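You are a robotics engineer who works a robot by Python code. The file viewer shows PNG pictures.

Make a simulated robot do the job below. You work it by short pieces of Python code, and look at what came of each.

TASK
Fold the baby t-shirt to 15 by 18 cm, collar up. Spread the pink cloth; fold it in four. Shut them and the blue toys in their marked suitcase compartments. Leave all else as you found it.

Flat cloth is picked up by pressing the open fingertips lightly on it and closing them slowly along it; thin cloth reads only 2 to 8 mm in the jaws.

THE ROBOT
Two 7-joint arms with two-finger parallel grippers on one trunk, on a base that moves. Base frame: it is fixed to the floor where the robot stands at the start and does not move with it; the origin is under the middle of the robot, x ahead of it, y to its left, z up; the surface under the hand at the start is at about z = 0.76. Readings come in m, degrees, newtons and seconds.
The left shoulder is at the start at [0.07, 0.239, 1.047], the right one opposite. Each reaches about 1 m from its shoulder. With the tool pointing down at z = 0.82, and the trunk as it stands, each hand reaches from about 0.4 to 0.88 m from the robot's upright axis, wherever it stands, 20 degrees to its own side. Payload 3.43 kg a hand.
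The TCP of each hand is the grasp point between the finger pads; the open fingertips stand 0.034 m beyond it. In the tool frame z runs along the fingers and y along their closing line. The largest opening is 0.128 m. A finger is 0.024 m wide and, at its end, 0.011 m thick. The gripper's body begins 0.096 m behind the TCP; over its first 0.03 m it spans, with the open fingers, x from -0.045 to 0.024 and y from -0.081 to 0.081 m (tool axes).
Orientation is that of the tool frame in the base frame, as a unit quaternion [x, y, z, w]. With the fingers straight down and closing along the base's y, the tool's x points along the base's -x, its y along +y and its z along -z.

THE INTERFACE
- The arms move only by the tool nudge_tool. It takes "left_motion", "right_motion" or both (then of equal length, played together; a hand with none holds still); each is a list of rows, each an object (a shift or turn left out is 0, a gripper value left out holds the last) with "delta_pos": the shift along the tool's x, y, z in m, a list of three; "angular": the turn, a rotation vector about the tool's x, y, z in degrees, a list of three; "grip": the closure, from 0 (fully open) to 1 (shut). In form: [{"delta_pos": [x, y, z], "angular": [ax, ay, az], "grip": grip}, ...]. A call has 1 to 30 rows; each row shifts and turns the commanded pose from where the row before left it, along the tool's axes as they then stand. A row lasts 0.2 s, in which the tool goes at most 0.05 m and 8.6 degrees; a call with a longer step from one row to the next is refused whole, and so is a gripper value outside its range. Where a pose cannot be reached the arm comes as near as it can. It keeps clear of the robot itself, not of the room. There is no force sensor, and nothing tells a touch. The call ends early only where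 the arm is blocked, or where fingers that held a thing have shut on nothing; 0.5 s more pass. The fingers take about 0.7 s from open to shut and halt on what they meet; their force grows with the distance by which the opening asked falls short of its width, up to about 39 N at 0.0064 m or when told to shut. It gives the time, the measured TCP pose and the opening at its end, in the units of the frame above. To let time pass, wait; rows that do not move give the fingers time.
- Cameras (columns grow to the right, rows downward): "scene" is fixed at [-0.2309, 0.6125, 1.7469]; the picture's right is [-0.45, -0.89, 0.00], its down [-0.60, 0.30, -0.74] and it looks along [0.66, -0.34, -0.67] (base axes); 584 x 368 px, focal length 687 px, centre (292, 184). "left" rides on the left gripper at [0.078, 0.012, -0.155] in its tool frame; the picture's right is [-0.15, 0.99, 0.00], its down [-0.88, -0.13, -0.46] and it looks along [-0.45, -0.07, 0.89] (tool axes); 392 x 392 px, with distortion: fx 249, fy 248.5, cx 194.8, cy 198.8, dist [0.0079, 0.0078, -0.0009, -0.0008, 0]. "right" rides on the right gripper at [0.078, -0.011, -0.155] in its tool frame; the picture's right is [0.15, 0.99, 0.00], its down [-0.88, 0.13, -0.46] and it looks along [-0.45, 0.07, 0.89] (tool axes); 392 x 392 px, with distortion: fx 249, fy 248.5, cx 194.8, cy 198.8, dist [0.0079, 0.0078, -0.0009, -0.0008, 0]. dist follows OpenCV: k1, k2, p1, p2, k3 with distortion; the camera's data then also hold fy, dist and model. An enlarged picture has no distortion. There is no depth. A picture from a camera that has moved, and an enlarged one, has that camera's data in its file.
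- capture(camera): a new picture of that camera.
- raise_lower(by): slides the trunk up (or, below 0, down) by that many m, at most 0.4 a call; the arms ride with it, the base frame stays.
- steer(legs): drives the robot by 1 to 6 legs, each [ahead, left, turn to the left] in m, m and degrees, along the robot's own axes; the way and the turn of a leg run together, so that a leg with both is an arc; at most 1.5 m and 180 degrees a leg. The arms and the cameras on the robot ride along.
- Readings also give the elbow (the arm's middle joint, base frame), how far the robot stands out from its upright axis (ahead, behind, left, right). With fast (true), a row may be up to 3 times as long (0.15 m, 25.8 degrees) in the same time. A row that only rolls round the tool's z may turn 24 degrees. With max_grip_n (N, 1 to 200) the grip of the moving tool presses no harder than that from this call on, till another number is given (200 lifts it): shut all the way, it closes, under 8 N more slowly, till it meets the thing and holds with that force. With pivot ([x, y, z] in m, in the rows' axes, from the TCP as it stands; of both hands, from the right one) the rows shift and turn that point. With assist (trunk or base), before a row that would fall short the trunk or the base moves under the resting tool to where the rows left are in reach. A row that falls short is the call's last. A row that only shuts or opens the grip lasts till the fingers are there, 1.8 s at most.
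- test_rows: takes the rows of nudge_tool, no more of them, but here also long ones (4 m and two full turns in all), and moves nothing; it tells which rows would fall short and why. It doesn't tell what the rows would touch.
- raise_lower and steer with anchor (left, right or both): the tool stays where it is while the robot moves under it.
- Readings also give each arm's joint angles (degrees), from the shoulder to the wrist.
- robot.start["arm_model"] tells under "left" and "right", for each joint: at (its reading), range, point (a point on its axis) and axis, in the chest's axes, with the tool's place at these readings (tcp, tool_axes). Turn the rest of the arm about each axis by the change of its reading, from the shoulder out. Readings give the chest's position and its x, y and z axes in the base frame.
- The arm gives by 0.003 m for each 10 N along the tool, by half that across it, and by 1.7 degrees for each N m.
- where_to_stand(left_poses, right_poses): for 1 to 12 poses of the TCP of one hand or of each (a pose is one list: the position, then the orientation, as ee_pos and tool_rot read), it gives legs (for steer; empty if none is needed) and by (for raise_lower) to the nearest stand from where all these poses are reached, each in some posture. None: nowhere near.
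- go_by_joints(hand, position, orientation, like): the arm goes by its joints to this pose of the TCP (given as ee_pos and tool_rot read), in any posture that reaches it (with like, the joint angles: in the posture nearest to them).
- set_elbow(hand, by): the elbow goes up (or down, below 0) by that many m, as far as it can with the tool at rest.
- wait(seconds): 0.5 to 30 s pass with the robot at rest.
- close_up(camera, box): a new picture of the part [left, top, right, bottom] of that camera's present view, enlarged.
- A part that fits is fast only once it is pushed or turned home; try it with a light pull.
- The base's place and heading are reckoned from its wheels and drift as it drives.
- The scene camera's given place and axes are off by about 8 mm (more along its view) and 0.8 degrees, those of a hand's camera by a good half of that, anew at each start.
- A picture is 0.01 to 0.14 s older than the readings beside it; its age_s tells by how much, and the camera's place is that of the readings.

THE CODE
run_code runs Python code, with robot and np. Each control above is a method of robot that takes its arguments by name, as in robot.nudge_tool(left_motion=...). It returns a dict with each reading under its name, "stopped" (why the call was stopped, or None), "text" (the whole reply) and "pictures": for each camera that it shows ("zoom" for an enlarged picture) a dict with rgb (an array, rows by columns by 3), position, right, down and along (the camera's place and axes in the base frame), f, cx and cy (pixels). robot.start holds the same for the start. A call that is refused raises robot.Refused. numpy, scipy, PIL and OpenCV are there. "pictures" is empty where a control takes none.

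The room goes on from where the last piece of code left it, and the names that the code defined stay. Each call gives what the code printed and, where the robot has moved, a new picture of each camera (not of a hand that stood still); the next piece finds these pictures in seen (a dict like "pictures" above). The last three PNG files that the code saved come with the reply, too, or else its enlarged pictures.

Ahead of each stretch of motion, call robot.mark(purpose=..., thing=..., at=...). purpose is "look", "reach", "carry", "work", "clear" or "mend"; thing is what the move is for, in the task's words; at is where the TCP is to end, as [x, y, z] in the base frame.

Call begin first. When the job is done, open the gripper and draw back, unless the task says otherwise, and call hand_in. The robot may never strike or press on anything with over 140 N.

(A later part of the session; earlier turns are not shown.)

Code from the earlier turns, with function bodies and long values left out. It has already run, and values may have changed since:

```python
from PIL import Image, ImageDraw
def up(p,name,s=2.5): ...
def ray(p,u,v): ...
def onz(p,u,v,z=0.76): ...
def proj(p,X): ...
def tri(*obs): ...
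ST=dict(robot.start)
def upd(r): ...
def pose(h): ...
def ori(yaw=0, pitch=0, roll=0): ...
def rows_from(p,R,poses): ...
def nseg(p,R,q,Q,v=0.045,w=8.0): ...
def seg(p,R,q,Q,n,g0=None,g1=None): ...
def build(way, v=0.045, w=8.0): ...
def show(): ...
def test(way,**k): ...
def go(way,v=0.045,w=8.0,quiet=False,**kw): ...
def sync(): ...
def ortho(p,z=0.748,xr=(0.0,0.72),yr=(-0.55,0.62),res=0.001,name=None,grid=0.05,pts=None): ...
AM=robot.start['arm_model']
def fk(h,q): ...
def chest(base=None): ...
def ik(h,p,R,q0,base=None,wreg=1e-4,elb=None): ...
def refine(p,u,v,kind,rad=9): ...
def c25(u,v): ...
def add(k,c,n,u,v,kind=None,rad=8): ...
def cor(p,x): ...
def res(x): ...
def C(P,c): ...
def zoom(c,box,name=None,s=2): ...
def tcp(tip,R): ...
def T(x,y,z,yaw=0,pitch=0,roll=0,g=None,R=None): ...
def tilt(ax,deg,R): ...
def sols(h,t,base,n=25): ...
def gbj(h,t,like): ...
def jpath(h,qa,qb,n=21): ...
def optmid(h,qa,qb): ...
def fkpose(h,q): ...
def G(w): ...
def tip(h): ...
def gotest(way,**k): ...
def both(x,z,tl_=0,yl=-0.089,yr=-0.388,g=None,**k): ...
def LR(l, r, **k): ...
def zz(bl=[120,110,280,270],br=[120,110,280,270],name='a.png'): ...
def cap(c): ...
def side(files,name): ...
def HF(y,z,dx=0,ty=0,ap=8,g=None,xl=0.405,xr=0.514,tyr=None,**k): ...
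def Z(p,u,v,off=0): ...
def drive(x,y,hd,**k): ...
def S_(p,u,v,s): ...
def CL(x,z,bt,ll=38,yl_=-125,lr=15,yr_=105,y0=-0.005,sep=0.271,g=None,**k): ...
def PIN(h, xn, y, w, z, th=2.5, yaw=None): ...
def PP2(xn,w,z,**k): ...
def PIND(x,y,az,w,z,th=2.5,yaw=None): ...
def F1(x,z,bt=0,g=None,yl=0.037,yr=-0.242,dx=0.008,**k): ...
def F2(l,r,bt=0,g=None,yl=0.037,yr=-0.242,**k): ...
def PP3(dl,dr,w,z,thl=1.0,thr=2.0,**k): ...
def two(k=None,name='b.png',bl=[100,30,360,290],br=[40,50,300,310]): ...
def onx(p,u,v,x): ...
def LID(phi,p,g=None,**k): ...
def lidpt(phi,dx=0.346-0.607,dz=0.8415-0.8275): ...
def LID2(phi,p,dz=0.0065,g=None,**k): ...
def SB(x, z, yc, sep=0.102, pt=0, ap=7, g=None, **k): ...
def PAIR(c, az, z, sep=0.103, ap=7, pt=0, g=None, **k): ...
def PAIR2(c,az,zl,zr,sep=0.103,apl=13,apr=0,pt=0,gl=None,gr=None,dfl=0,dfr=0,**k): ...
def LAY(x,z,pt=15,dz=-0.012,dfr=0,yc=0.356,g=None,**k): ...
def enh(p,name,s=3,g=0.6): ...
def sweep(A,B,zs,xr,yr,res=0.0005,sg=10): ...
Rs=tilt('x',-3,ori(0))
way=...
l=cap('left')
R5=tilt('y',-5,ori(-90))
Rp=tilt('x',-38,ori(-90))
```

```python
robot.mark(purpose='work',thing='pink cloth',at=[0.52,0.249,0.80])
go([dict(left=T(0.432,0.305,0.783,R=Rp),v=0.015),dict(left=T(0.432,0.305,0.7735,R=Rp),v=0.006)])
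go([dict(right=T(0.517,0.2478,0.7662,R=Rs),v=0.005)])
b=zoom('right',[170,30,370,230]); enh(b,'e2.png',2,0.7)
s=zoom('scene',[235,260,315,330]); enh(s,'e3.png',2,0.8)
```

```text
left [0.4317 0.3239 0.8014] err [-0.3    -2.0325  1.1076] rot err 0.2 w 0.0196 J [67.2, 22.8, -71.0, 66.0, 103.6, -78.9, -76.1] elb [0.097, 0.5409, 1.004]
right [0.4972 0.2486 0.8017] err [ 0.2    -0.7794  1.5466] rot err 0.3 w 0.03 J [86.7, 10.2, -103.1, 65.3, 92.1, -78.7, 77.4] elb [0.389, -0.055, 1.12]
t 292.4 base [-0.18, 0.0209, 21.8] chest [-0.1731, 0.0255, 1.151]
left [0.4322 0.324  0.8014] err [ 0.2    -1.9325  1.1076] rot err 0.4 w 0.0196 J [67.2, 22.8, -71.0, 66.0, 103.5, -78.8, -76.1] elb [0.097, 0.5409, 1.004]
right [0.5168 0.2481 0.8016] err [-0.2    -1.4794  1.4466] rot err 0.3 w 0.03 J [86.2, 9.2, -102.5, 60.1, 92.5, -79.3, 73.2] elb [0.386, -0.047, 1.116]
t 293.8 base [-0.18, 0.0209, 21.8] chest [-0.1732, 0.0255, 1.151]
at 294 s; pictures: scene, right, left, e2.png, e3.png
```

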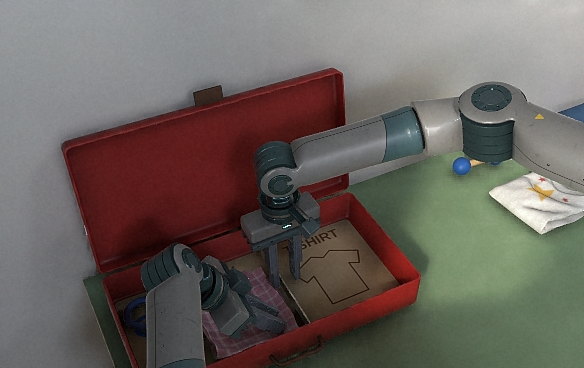

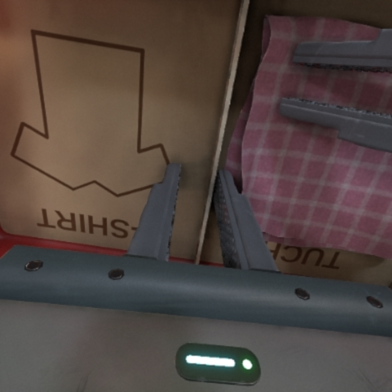

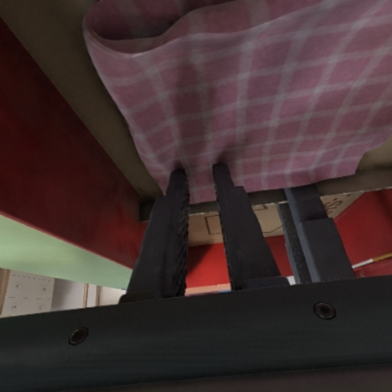

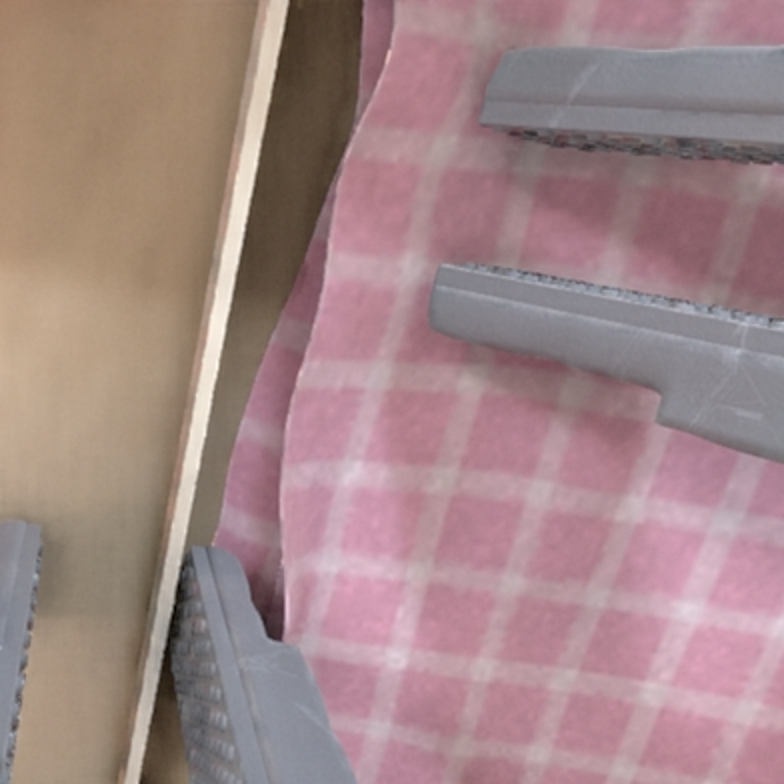

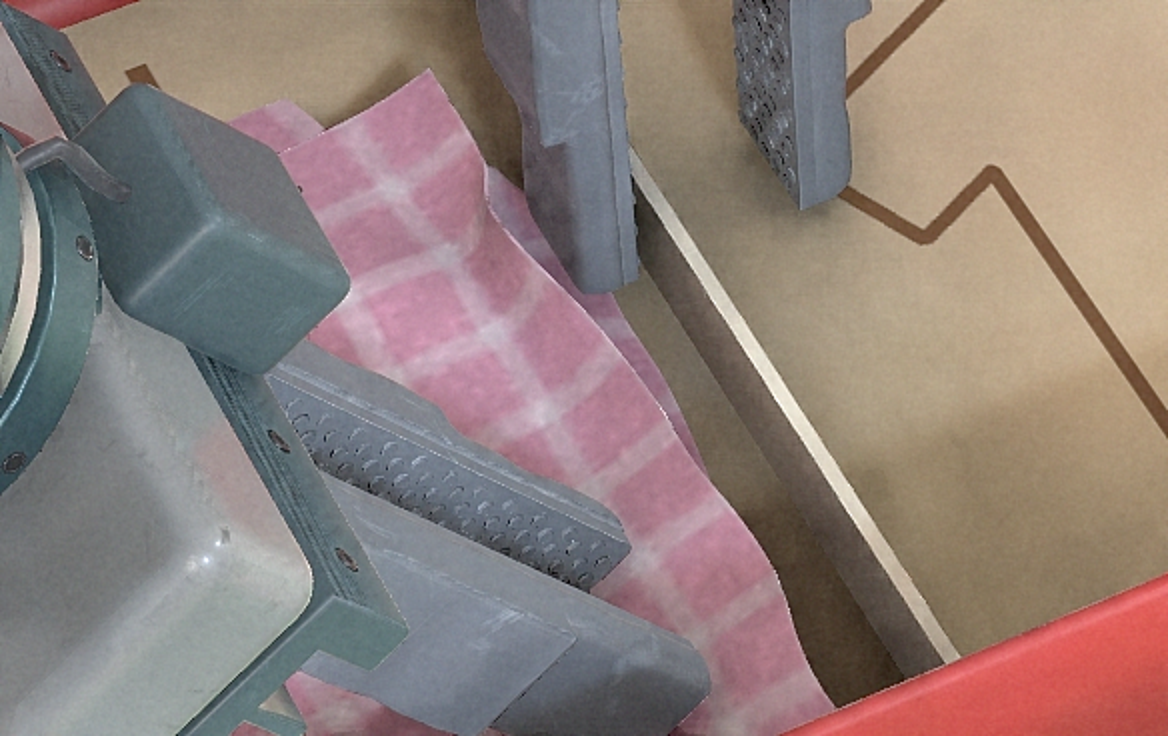

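```python
go([dict(right=T(0.529,0.2482,0.7662,R=Rs),v=0.005)])
b=zoom('right',[170,10,370,210]); enh(b,'e2.png',2,0.7)
robot.mark(purpose='clear',thing='pink cloth',at=[0.5,0.23,0.9])
gotest([dict(right=T(0.529,0.2482,0.795,R=Rs),left=T(0.432,0.305,0.7735,R=Rp),v=0.012),
        dict(right=T(0.515,0.24,0.85,R=Rs),left=T(0.432,0.32,0.81,R=Rp),v=0.025),
        dict(right=T(0.49,0.22,0.90,0,0),left=T(0.43,0.35,0.90,R=tilt('x',-10,ori(-100))))])
a,b=zz([120,50,340,270],[170,60,370,260])
```

```text
left [0.4323 0.3241 0.8014] err [ 0.3    -1.8325  1.1076] rot err 0.3 w 0.0196 J [67.2, 22.8, -71.0, 66.0, 103.5, -78.8, -76.1] elb [0.097, 0.5409, 1.004]
right [0.5272 0.2492 0.8016] err [-1.8    -0.7794  1.4466] rot err 0.4 w 0.03 J [85.9, 8.3, -102.1, 57.0, 92.5, -79.6, 70.7] elb [0.384, -0.041, 1.114]
t 294.7 base [-0.18, 0.0209, 21.8] chest [-0.1733, 0.0256, 1.151]
left [0.4303 0.3544 0.9338] err [ 0.3    -1.504   0.3165] rot err 0.4 w 0.0196 J [85.4, 22.2, -78.9, 78.1, 91.7, -92.3, -66.2] elb [0.126, 0.547, 1.126]
right [0.4903 0.2186 0.9344] err [ 0.3 -1.4  0.4] rot err 0.3 w 0.03 J [97.2, 17.9, -99.0, 77.8, 97.7, -84.6, 81.1] elb [0.399, -0.111, 1.2]
t 297.3 base [-0.18, 0.0209, 21.8] chest [-0.1722, 0.0255, 1.1523]
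at 297 s; pictures: scene, right, left, e2.png, a.png
```

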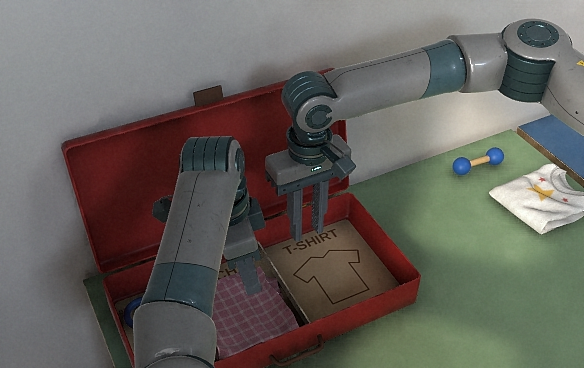

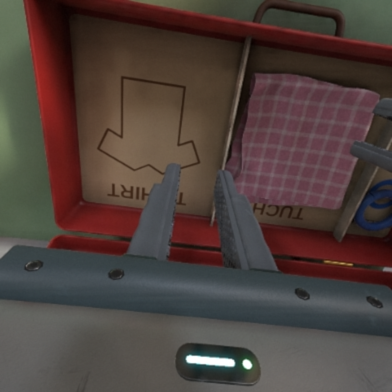

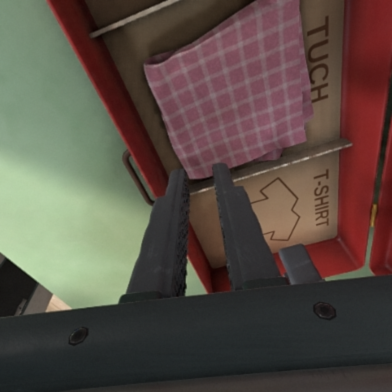

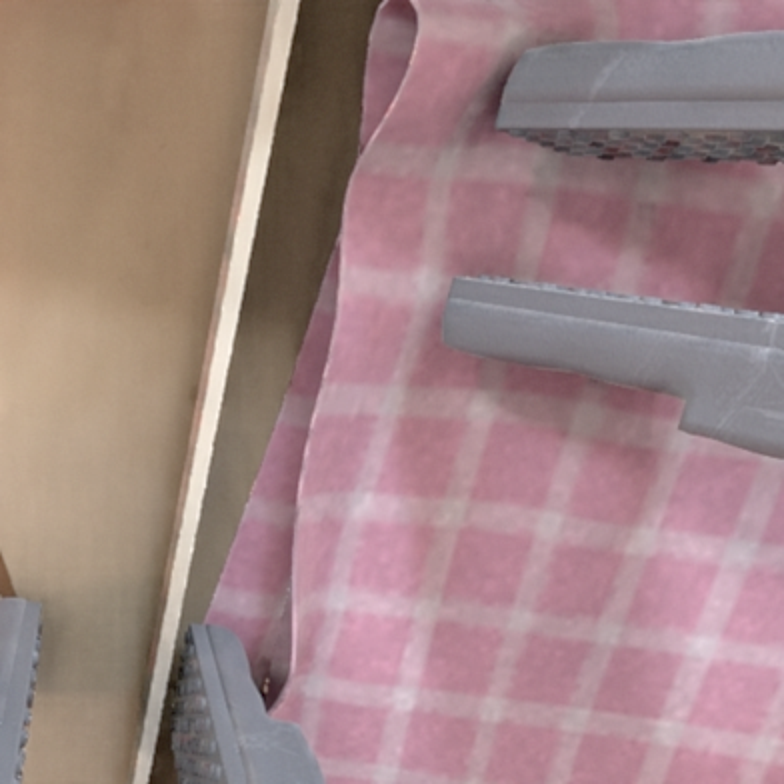

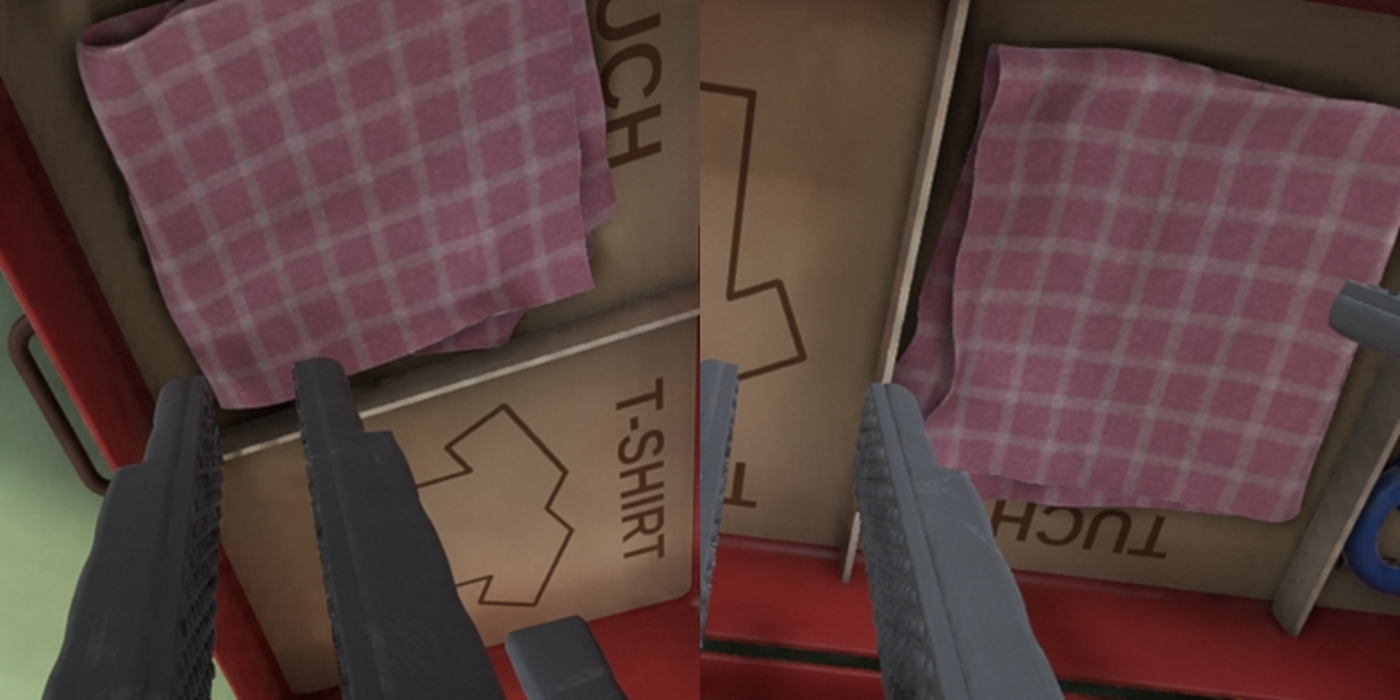

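```python
l=cap('left')
ortho(a,0.769,(0.36,0.62),(0.24,0.48),0.0004,'o1.png',0.02); ortho(b,0.769,(0.36,0.62),(0.24,0.48),0.0004,'o2.png',0.02); side(['o1.png','o2.png'],'o.png')
s=zoom('scene',[440,125,584,245],'z1.png',2)
ortho(s,0.78,(0.34,0.70),(-0.47,-0.19),0.0004,'o3.png',0.02)
```

```text
at 297 s; pictures: o.png, z1.png, o3.png
```

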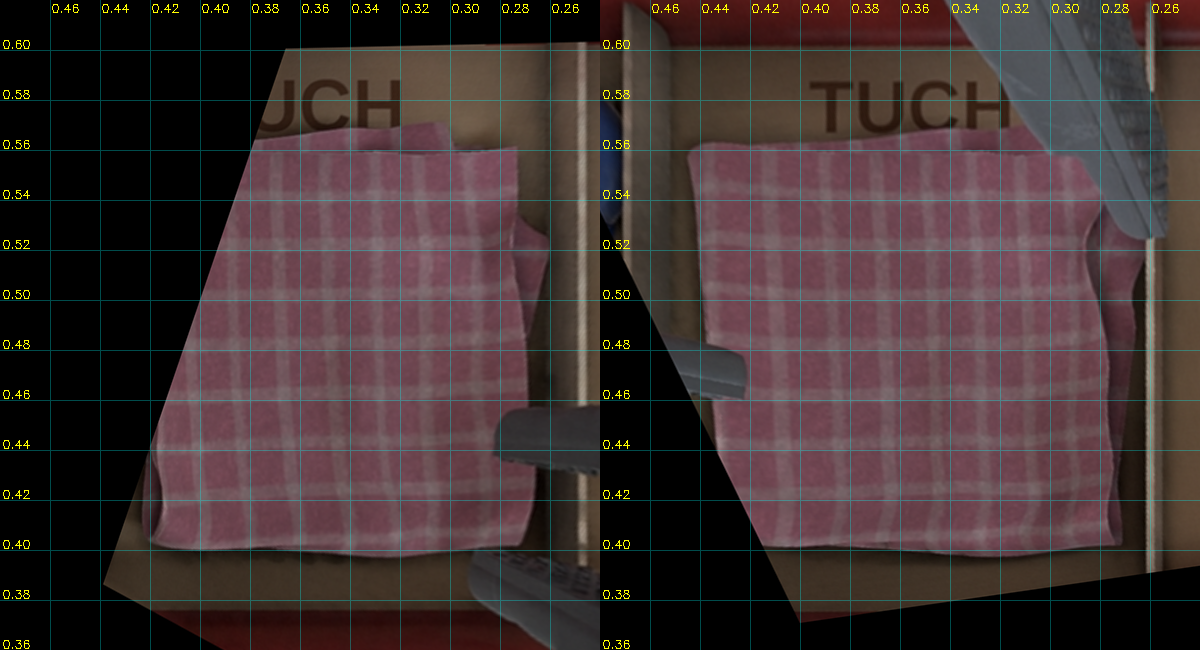

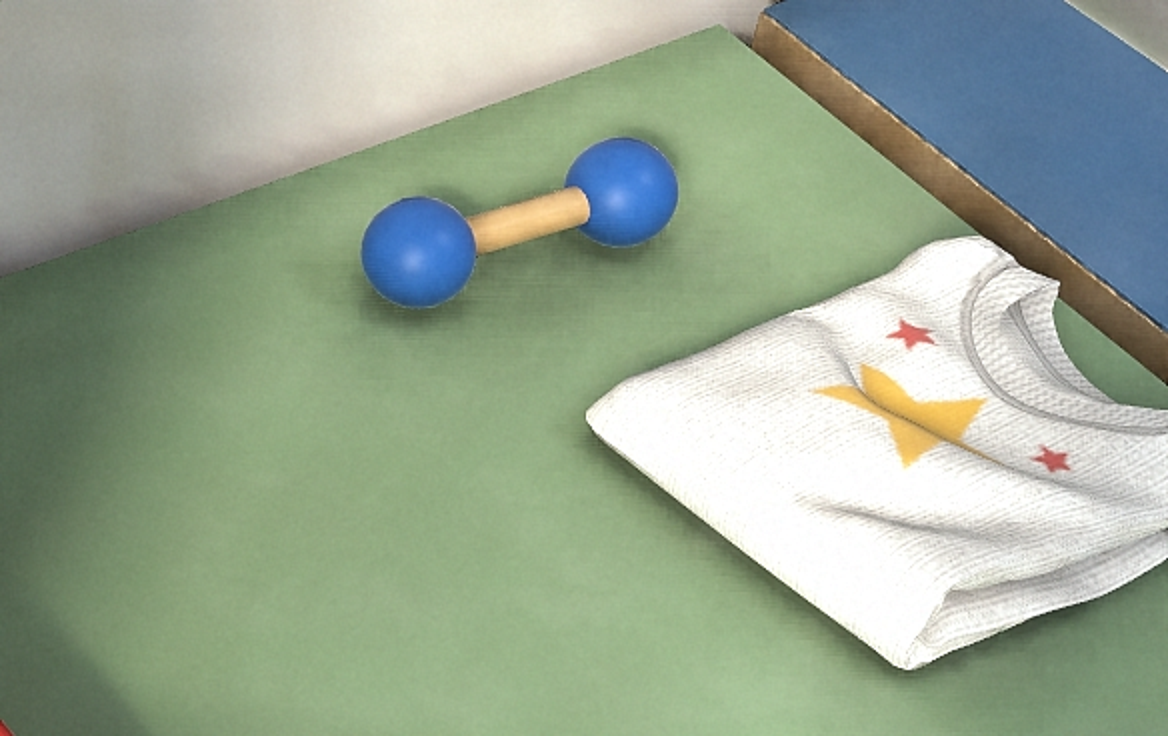

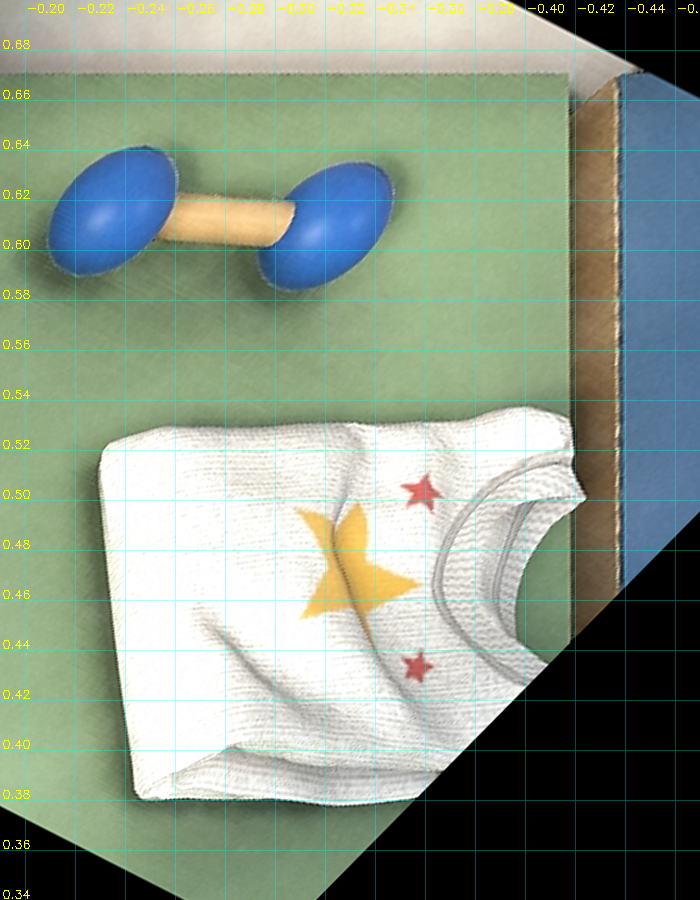

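```python
print(AM['left']['range'],AM['right']['range'])
qL=ST['left_joint angles']; qR=ST['right_joint angles']
def chk(ways,base,qL=qL,qR=qR,verbose=True):
    res=[]
    for w_ in ways:
        o=[]
        for h,q in(('left',qL),('right',qR)):
            if h not in w_: continue
            q2,e,el,m=ik(h,w_[h][0],w_[h][1],q,base,wreg=3e-3)
            o.append((h[0],np.round(q2).astype(int).tolist(),round(e*1000,1),np.round(el,2).tolist(),round(m)))
            if h=='left': qL=q2
            else: qR=q2
        res.append(o)
        if verbose: print(*o)
    return res
import inspect; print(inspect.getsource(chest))
pick=PAIR((0.465,-0.255),-90,0.785,pt=45)
lift=PAIR((0.465,-0.30),-90,0.99,pt=35)
for base in [(-0.15,0.0,-15),(-0.15,0.0,-25),(-0.12,0.02,-30),(-0.18,0.02,-25)]:
    print(base); chk([PAIR((0.465,-0.2),-45,0.9,pt=25),pick,lift],base)
for base in [(-0.15,0.0,10),(-0.15,0.0,15)]:
    print(base); chk([PAIR((0.53,0.16),0,1.02,pt=35),PAIR((0.55,0.16),0,0.93,pt=35),PAIR((0.43,0.16),0,0.79,pt=28)],base)
```

```text
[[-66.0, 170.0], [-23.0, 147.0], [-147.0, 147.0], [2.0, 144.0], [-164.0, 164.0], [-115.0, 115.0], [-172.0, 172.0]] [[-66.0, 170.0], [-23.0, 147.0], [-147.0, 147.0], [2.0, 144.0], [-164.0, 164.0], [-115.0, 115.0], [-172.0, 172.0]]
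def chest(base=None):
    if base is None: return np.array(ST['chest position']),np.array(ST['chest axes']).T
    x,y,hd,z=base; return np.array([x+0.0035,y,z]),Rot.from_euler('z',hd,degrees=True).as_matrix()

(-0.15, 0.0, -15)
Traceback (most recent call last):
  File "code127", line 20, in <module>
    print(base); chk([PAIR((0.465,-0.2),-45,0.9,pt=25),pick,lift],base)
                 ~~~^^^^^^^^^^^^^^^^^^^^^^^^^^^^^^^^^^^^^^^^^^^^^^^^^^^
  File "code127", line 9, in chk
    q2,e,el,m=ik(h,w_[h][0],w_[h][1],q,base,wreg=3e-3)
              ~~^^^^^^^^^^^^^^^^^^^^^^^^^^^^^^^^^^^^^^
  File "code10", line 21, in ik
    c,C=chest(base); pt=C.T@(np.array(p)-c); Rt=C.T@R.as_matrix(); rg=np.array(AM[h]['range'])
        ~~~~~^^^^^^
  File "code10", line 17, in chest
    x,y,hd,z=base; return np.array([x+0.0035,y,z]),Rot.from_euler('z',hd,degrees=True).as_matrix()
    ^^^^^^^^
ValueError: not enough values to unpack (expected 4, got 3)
at 297 s; pictures: none, as the robot has not moved
```

```python
for base in [(-0.15,0.0,-15,1.15),(-0.15,0.0,-25,1.15),(-0.12,0.02,-30,1.15),(-0.18,0.02,-25,1.15)]:
    print(base); chk([PAIR((0.465,-0.2),-45,0.9,pt=25),pick,lift],base)
for base in [(-0.15,0.0,10,1.15),(-0.15,0.0,15,1.15)]:
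    print(base); chk([PAIR((0.53,0.16),0,1.02,pt=35),PAIR((0.55,0.16),0,0.93,pt=35),PAIR((0.43,0.16),0,0.79,pt=28)],base)
```

```text
(-0.15, 0.0, -15, 1.15)
('l', [79, 27, -76, 101, 71, -78, -49], np.float64(0.0), [0.4, 0.27, 1.08], 37) ('r', [106, 21, -111, 114, 72, -78, 35], np.float64(0.0), [0.21, -0.48, 1.25], 30)
('l', [60, 18, -64, 72, 89, -61, -128], np.float64(0.1), [0.36, 0.22, 0.96], 41) ('r', [92, 0, -121, 92, 74, -101, 76], np.float64(0.0), [0.28, -0.34, 1.15], 14)
('l', [82, 9, -64, 67, 92, -79, -113], np.float64(0.0), [0.4, 0.14, 1.11], 32) ('r', [110, 15, -107, 102, 86, -105, 64], np.float64(0.0), [0.22, -0.43, 1.28], 10)
(-0.15, 0.0, -25, 1.15)
('l', [77, 40, -74, 110, 70, -79, -43], np.float64(0.1), [0.43, 0.27, 1.08], 34) ('r', [105, 10, -109, 106, 74, -75, 29], np.float64(0.0), [0.17, -0.46, 1.25], 33)
('l', [57, 33, -62, 83, 89, -57, -122], np.float64(0.1), [0.4, 0.24, 0.96], 50) ('r', [91, -12, -121, 82, 73, -99, 69], np.float64(0.0), [0.24, -0.32, 1.14], 11)
('l', [81, 24, -64, 79, 92, -78, -105], np.float64(0.0), [0.44, 0.16, 1.1], 37) ('r', [109, 3, -106, 92, 85, -102, 57], np.float64(0.0), [0.19, -0.41, 1.28], 13)
(-0.12, 0.02, -30, 1.15)
('l', [76, 44, -73, 117, 68, -81, -36], np.float64(0.1), [0.48, 0.27, 1.08], 27) ('r', [105, 8, -109, 108, 73, -74, 28], np.float64(0.0), [0.17, -0.46, 1.25], 31)
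('l', [56, 39, -65, 92, 85, -52, -113], np.float64(0.1), [0.44, 0.26, 0.97], 52) ('r', [92, -13, -121, 86, 72, -98, 69], np.float64(0.0), [0.24, -0.32, 1.15], 10)
('l', [80, 30, -65, 88, 91, -75, -97], np.float64(0.0), [0.49, 0.17, 1.1], 40) ('r', [109, 2, -105, 95, 85, -101, 57], np.float64(0.0), [0.18, -0.41, 1.29], 14)
(-0.18, 0.02, -25, 1.15)
('l', [78, 37, -75, 103, 71, -77, -48], np.float64(0.0), [0.4, 0.27, 1.09], 38) ('r', [104, 10, -110, 100, 74, -73, 23], np.float64(0.0), [0.14, -0.44, 1.25], 33)
('l', [59, 28, -61, 74, 91, -59, -127], np.float64(0.1), [0.37, 0.22, 0.97], 45) ('r', [91, -11, -122, 76, 72, -97, 63], np.float64(0.0), [0.2, -0.3, 1.14], 12)
('l', [82, 20, -63, 69, 92, -79, -112], np.float64(0.0), [0.41, 0.14, 1.11], 36) ('r', [108, 3, -107, 86, 84, -100, 52], np.float64(0.0), [0.16, -0.39, 1.28], 15)
(-0.15, 0.0, 10, 1.15)
('l', [85, 34, -70, 108, 65, -85, -31], np.float64(0.1), [0.21, 0.52, 1.13], 30) ('r', [114, 17, -107, 105, 73, -73, 10], np.float64(0.0), [0.36, -0.25, 1.31], 39)
('l', [78, 33, -73, 106, 57, -78, -32], np.float64(0.0), [0.21, 0.52, 1.08], 37) ('r', [106, 16, -111, 104, 64, -69, 14], np.float64(0.0), [0.38, -0.25, 1.25], 36)
('l', [65, 39, -79, 120, 47, -78, -22], np.float64(0.0), [0.15, 0.55, 1.01], 24) ('r', [94, 13, -115, 115, 53, -73, 31], np.float64(0.0), [0.39, -0.22, 1.16], 29)
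(-0.15, 0.0, 15, 1.15)
('l', [86, 27, -71, 104, 65, -83, -33], np.float64(0.1), [0.19, 0.51, 1.14], 32) ('r', [114, 23, -108, 110, 72, -75, 13], np.float64(0.0), [0.38, -0.26, 1.31], 34)
('l', [79, 27, -75, 101, 57, -77, -34], np.float64(0.0), [0.19, 0.51, 1.08], 38) ('r', [106, 23, -112, 108, 63, -71, 16], np.float64(0.0), [0.4, -0.25, 1.25], 35)
('l', [66, 33, -80, 116, 48, -77, -25], np.float64(0.0), [0.14, 0.54, 1.01], 28) ('r', [93, 19, -115, 119, 52, -75, 34], np.float64(0.0), [0.41, -0.22, 1.16], 25)
at 297 s; pictures: none, as the robot has not moved
```

```python
robot.mark(purpose='reach',thing='baby t-shirt',at=[0.465,-0.2,0.86])
drive(-0.16,0.0,-17); print(tip('left'),tip('right'))
gotest([PAIR((0.465,-0.228),-90,0.845,pt=42,g=G(0.06))],max_grip_n=200)
a,b=zz([130,40,390,300],[0,40,260,300])
```

```text
[ 0.5206 -0.1218  0.9002] [ 0.4872 -0.2603  0.9003]
left [ 0.5208 -0.2066  0.8708] err [ 0.1564 -1.1809  0.7214] rot err 0.4 w 0.0596 J [68.1, 24.4, -68.3, 80.0, 92.4, -62.5, -120.2] elb [0.383, 0.247, 1.014]
right [ 0.4095 -0.2049  0.8702] err [0.1436 0.5191 0.1214] rot err 0.1 w 0.0599 J [99.2, -2.3, -118.5, 92.7, 80.8, -99.8, 74.4] elb [0.261, -0.324, 1.206]
t 302.7 base [-0.1579, 0.0029, -16.4] chest [-0.1515, 0.0015, 1.1526]
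at 303 s; pictures: scene, right, left, a.png
```

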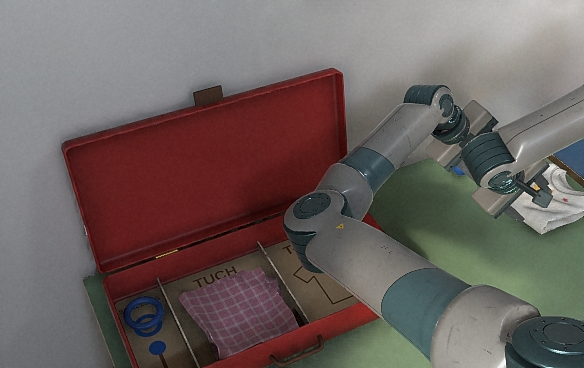

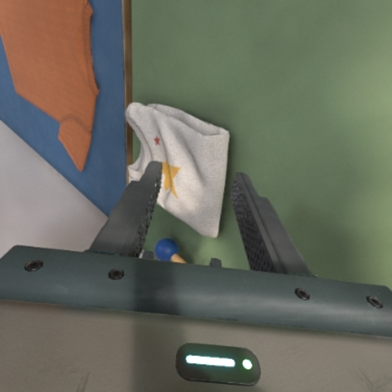

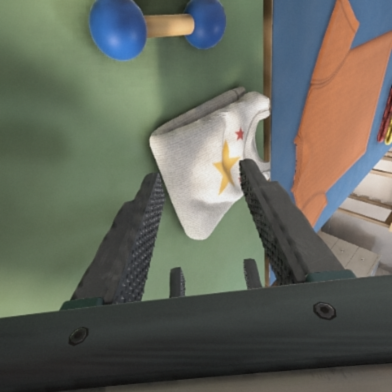

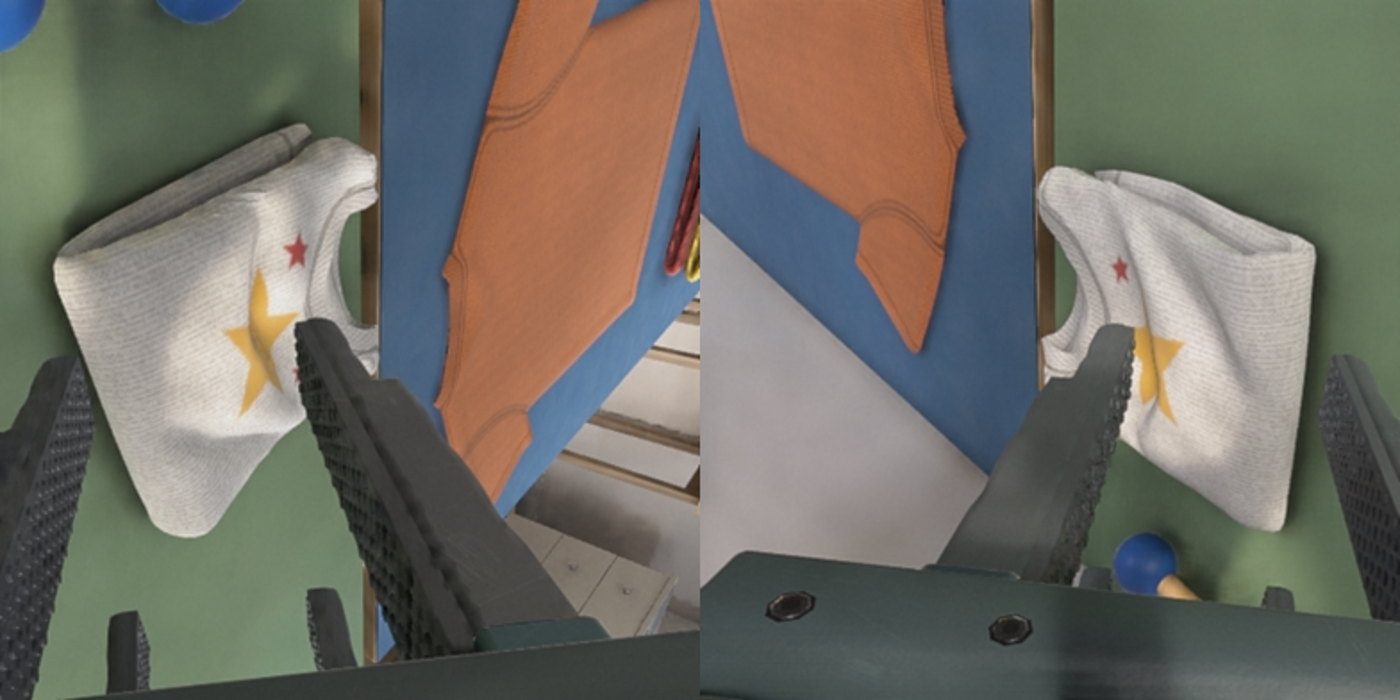

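```python
LS=zoom('left',[135,75,305,245]); RS=zoom('right',[100,85,265,250]); LR=zoom('left',[80,0,240,80]); Lfull=cap('left'); Rfull=cap('right')
print('far corner',tri(Z(a,55,262),Z(b,1282,527,700)),'near corner',tri(Z(a,165,535),Z(b,1314,247,700)))
print('star1',tri(Z(a,240,417),Z(b,1184,342,700)))
zs=np.arange(0.758,0.81,0.0005); xr=(0.36,0.58); yr=(-0.46,-0.22)
ortho(LS,0.775,xr,yr,0.0004,'o1.png',0.02); ortho(RS,0.775,xr,yr,0.0004,'o2.png',0.02); side(['o1.png','o2.png'],'o.png')
a2=zoom('left',[140,85,260,205]); b2=zoom('right',[140,85,240,185])
Image.fromarray(np.hstack([a2['rgb'],b2['rgb']])).resize((1400,700),Image.BICUBIC).save('a.png')
ortho(Lfull,0.78,(0.56,0.68),(-0.37,-0.19),0.0003,'o3.png',0.01)
```

```text
far corner (array([ 0.5332, -0.2417,  0.7667]), [0.0019, 0.0019]) near corner (array([ 0.3927, -0.2557,  0.7745]), [0.003, 0.003])
star1 (array([ 0.4466, -0.2958,  0.7953]), [0.0016, 0.0016])
at 303 s; pictures: o.png, a.png, o3.png
```

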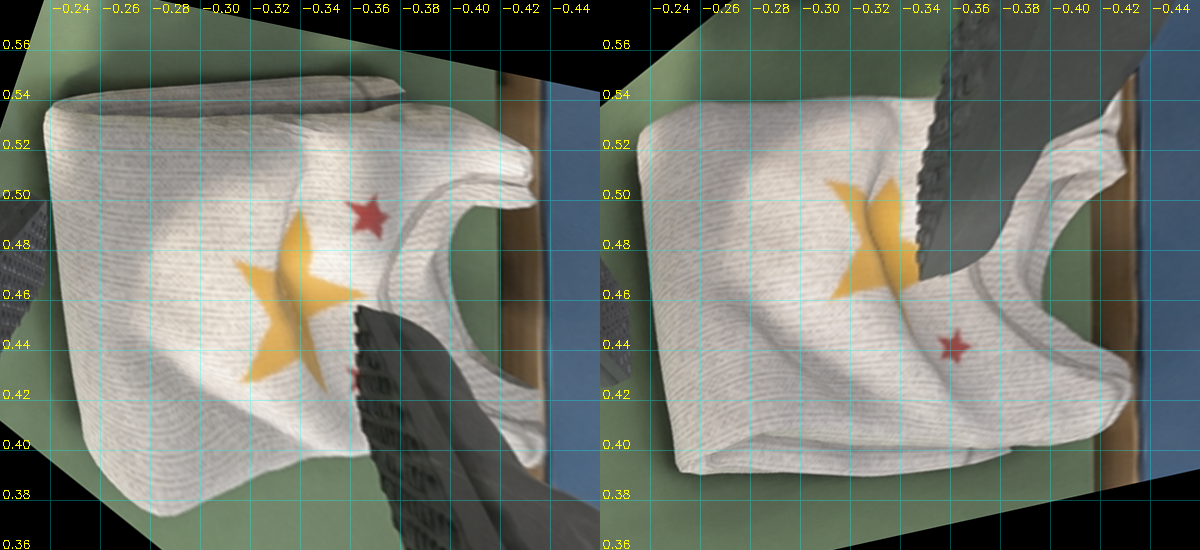

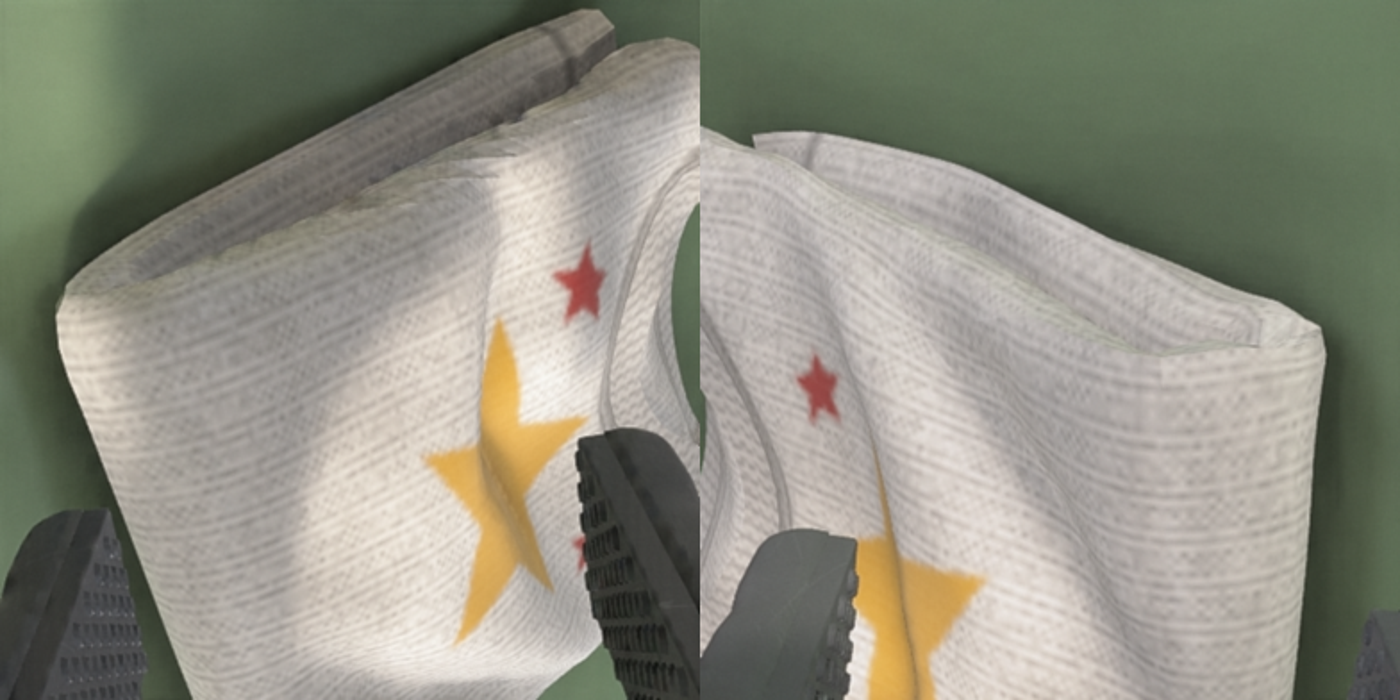

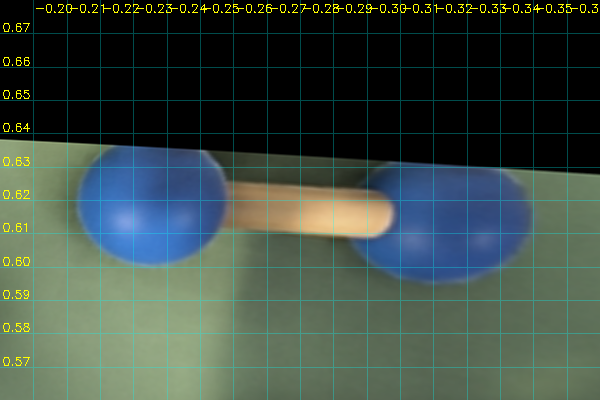

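```python
AZ=-85; c0=np.array([0.4655,-0.249]); fw=np.array([np.cos(np.radians(AZ)),np.sin(np.radians(AZ))])
def SH(s,z,w,pt=42,g=None,**k):
    a=np.radians(pt); c=c0+fw*(s+w/2*np.cos(a))
    return PAIR(c,AZ,z+w/2*np.sin(a),sep=0.103,pt=pt,g=G(w) if g is None else g,**k)
robot.mark(purpose='reach',thing='baby t-shirt',at=[0.466,-0.25,0.81])
gotest([SH(-0.02,0.778,0.06,v=0.025),SH(-0.008,0.767,0.06,v=0.008),SH(0.006,0.767,0.06,v=0.006)])
a,b=zz([130,90,290,250],[100,90,260,250])
```

```text
left [ 0.522  -0.2502  0.8136] err [ 0.5702 -0.3579  1.4475] rot err 0.3 w 0.0596 J [65.0, 18.7, -70.7, 74.1, 86.5, -56.3, -116.9] elb [0.374, 0.207, 0.987]
right [ 0.4102 -0.2584  0.8136] err [-0.3661  1.1414  1.4475] rot err 0.6 w 0.0599 J [96.0, 3.1, -124.1, 96.1, 72.3, -93.0, 72.0] elb [0.254, -0.366, 1.179]
t 305.1 base [-0.1579, 0.0029, -16.4] chest [-0.1523, 0.002, 1.1524]
at 305 s; pictures: scene, right, left, a.png
```

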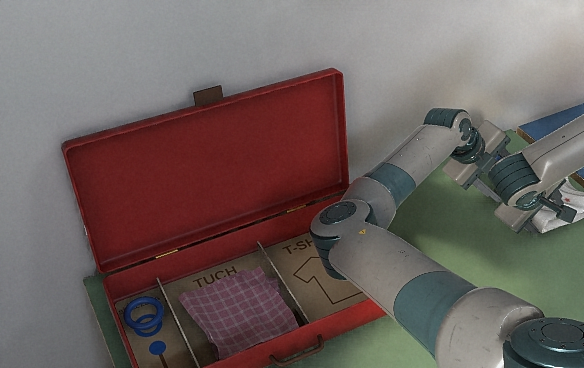

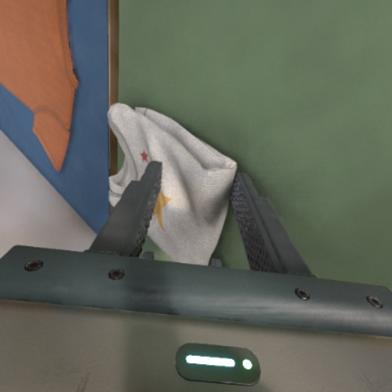

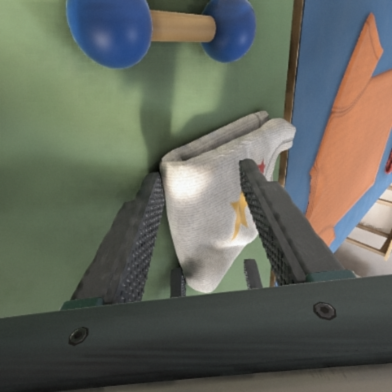

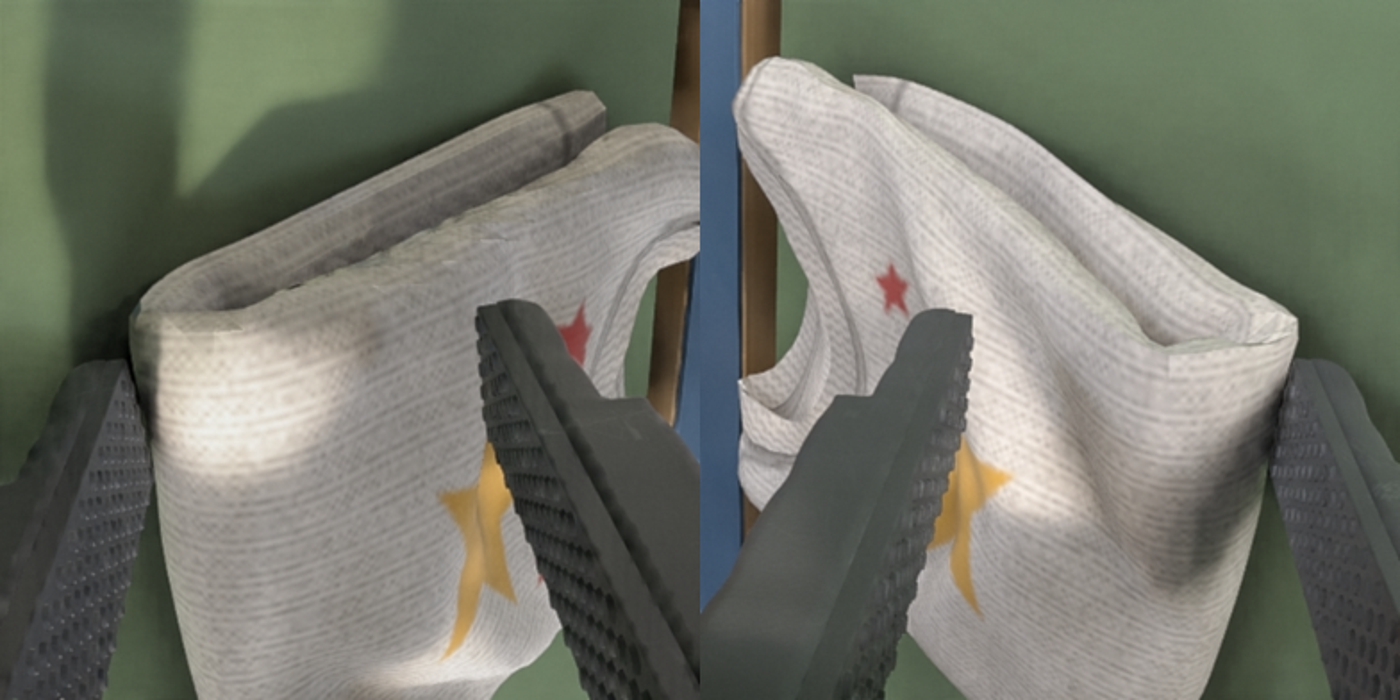

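```python
gotest([SH(0.007,0.7676,0.045,pt=39,n=3),SH(0.010,0.7676,0.028,pt=39,n=4)])
a,b=zz([140,100,280,240],[110,100,250,240])
```

```text
left [ 0.5214 -0.2448  0.8038] err [ 0.4993 -1.0057  1.1635] rot err 0.2 w 0.0266 J [65.4, 18.5, -71.7, 73.6, 85.8, -58.1, -116.0] elb [0.375, 0.205, 0.989]
right [ 0.4099 -0.2537  0.8029] err [-0.137  -0.2063  0.2635] rot err 0.4 w 0.027 J [94.9, 3.7, -123.3, 95.8, 72.1, -91.5, 71.8] elb [0.253, -0.37, 1.172]
t 307.2 base [-0.1579, 0.0029, -16.4] chest [-0.1517, 0.0011, 1.1524]
at 308 s; pictures: scene, right, left, a.png
```

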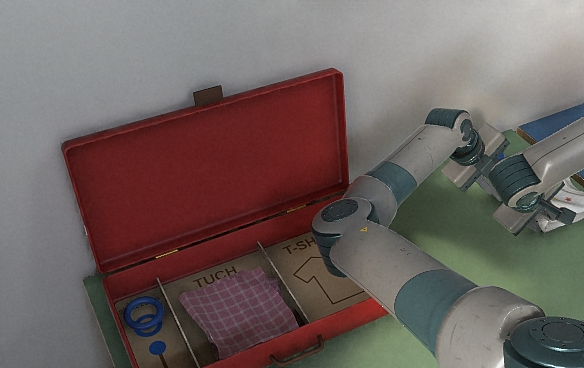

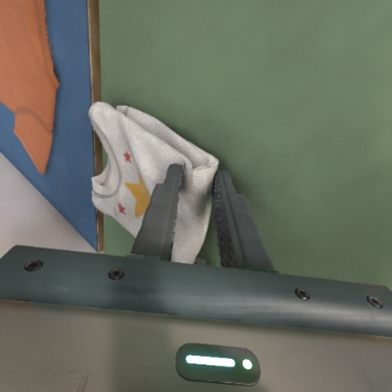

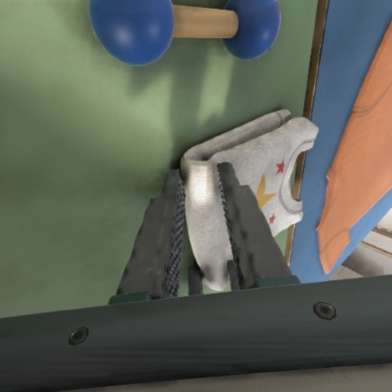

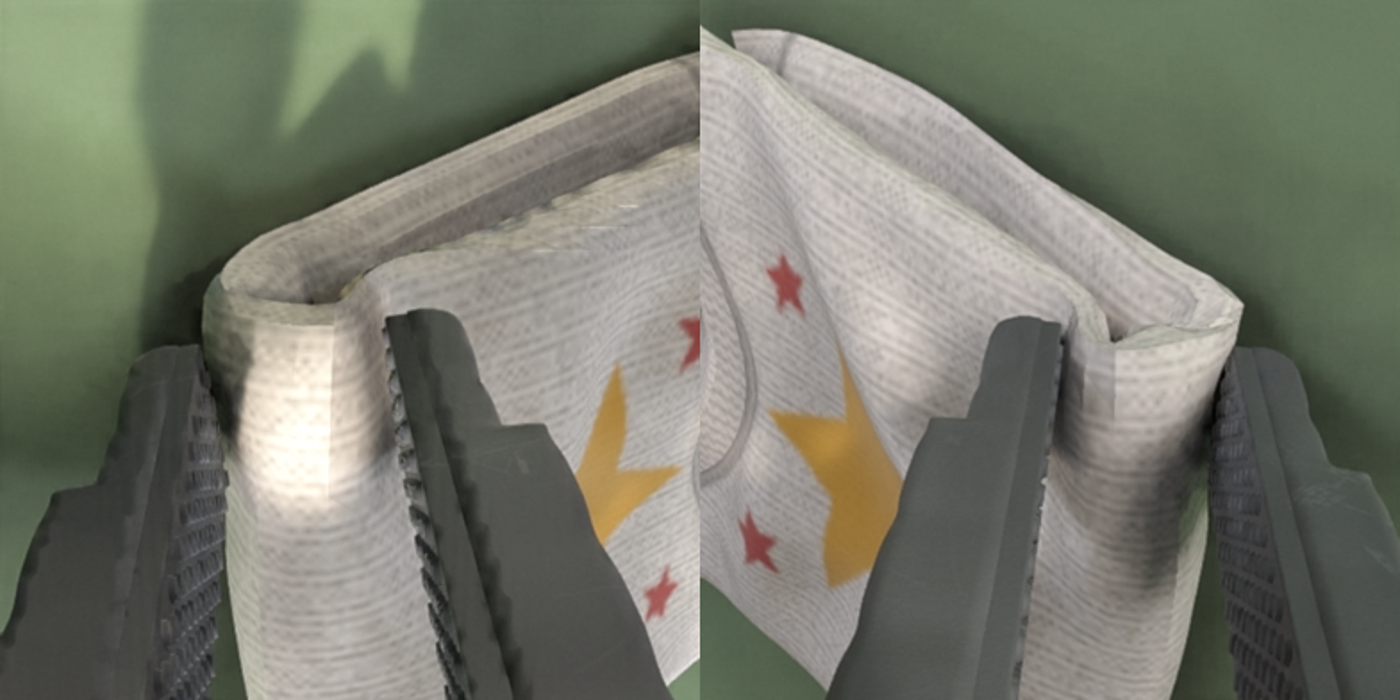

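```python
gotest([SH(0.012,0.7680,0.010,pt=39,n=4),SH(0.012,0.7680,0.010,pt=39,g=1.0,n=2),SH(0.012,0.7680,0.010,pt=39,g=1.0,n=2)])
robot.mark(purpose='carry',thing='baby t-shirt',at=[0.466,-0.23,0.86])
gotest([SH(0.005,0.83,0.010,pt=42,g=1.0,v=0.015)])
a,b=zz([140,70,330,260],[70,70,260,260])
```

```text
left [ 0.5208 -0.24    0.7988] err [ 0.3346 -1.181   1.4274] rot err 0.2 w 0.0074 J [64.8, 19.0, -71.6, 73.8, 85.8, -57.9, -116.5] elb [0.374, 0.209, 0.986]
right [ 0.4094 -0.2491  0.7985] err [-0.2018 -0.5817  1.1274] rot err 0.1 w 0.0078 J [94.3, 3.1, -123.3, 95.4, 71.7, -91.6, 72.4] elb [0.255, -0.366, 1.167]
t 316.8 base [-0.1579, 0.0029, -16.4] chest [-0.1521, 0.0012, 1.1524]
left [ 0.52   -0.2315  0.8593] err [ 0.2766 -1.162   0.8758] rot err 0.3 w 0.007 J [67.1, 22.0, -68.8, 79.9, 87.2, -59.5, -113.3] elb [0.381, 0.231, 1.005]
right [ 0.4083 -0.2405  0.8584] err [-0.5598 -0.4627 -0.0242] rot err 0.2 w 0.0078 J [99.8, 2.0, -121.3, 97.8, 76.3, -96.1, 71.8] elb [0.254, -0.356, 1.209]
t 318.4 base [-0.1579, 0.0029, -16.4] chest [-0.1515, 0.0013, 1.1525]
at 318 s; pictures: scene, right, left, a.png
```

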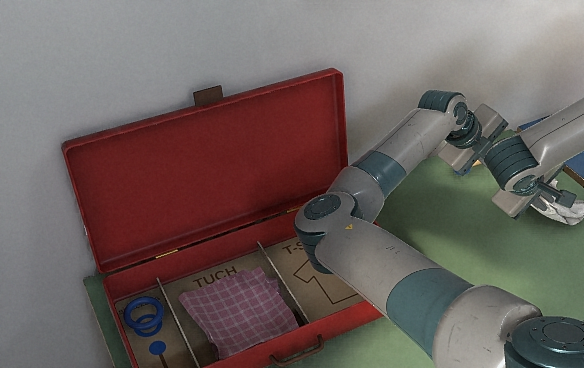

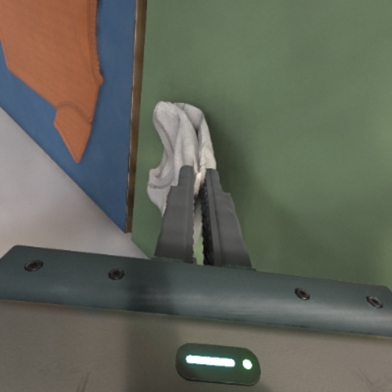

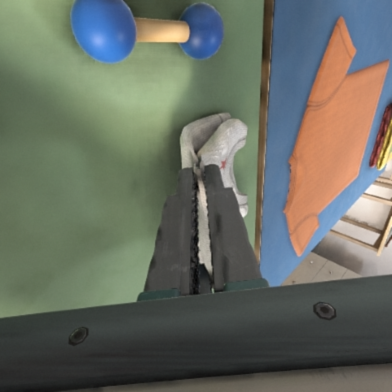

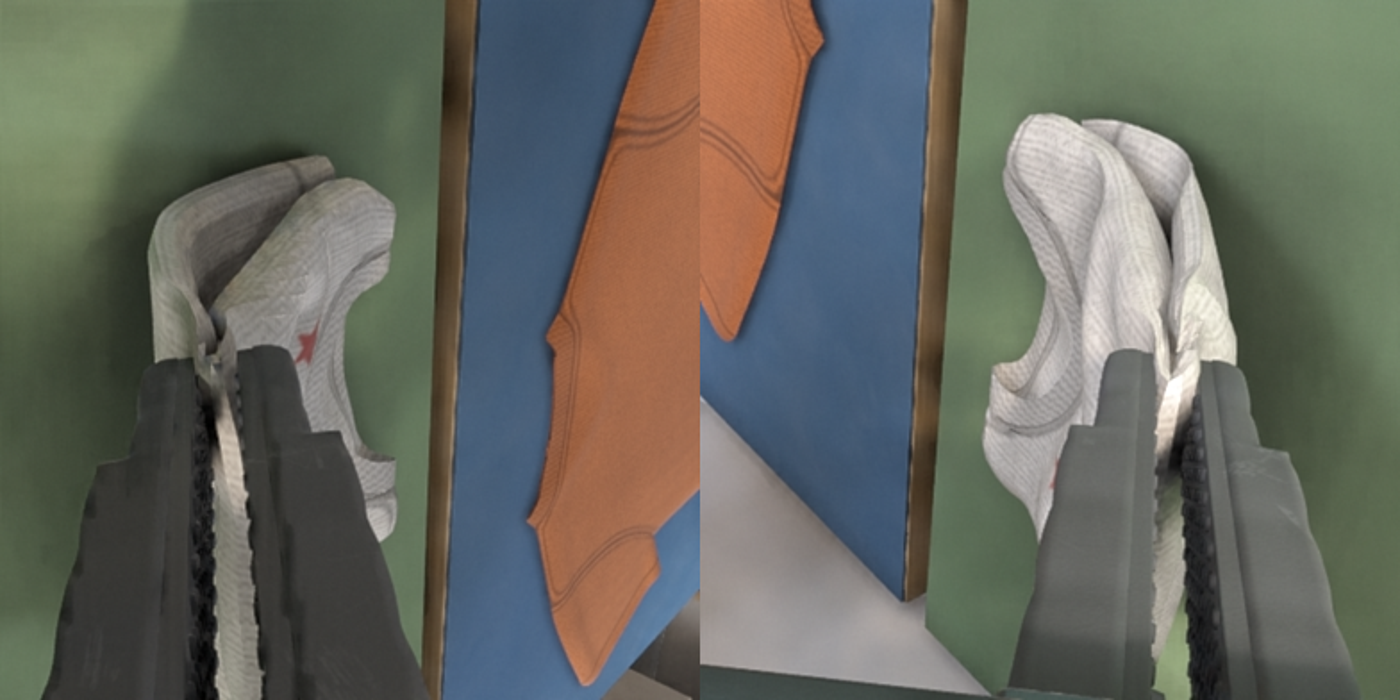

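```python
robot.mark(purpose='carry',thing='baby t-shirt',at=[0.52,0.16,1.04])
r=gotest([PAIR((0.466,-0.265),-85,0.94,pt=40,v=0.02),PAIR((0.468,-0.245),-72,1.0,pt=38,v=0.02),PAIR((0.47,-0.20),-50,1.025,pt=38,v=0.02)],w=5)
a,b=zz([110,90,330,310],[60,90,280,310])
```

```text
left [ 0.4993 -0.1489  1.0529] err [ 0.0294 -0.5827  1.3073] rot err 0.3 w 0.007 J [85.2, 32.7, -69.5, 107.9, 72.6, -74.2, -51.9] elb [0.398, 0.302, 1.133]
right [ 0.4143 -0.2203  1.0521] err [ 0.2803 -0.4487  0.5073] rot err 0.3 w 0.0074 J [117.4, 14.7, -107.7, 114.2, 76.4, -89.2, 39.3] elb [0.183, -0.431, 1.339]
t 322.2 base [-0.1579, 0.0029, -16.4] chest [-0.152, 0.0013, 1.1529]
at 323 s; pictures: scene, right, left, a.png
```

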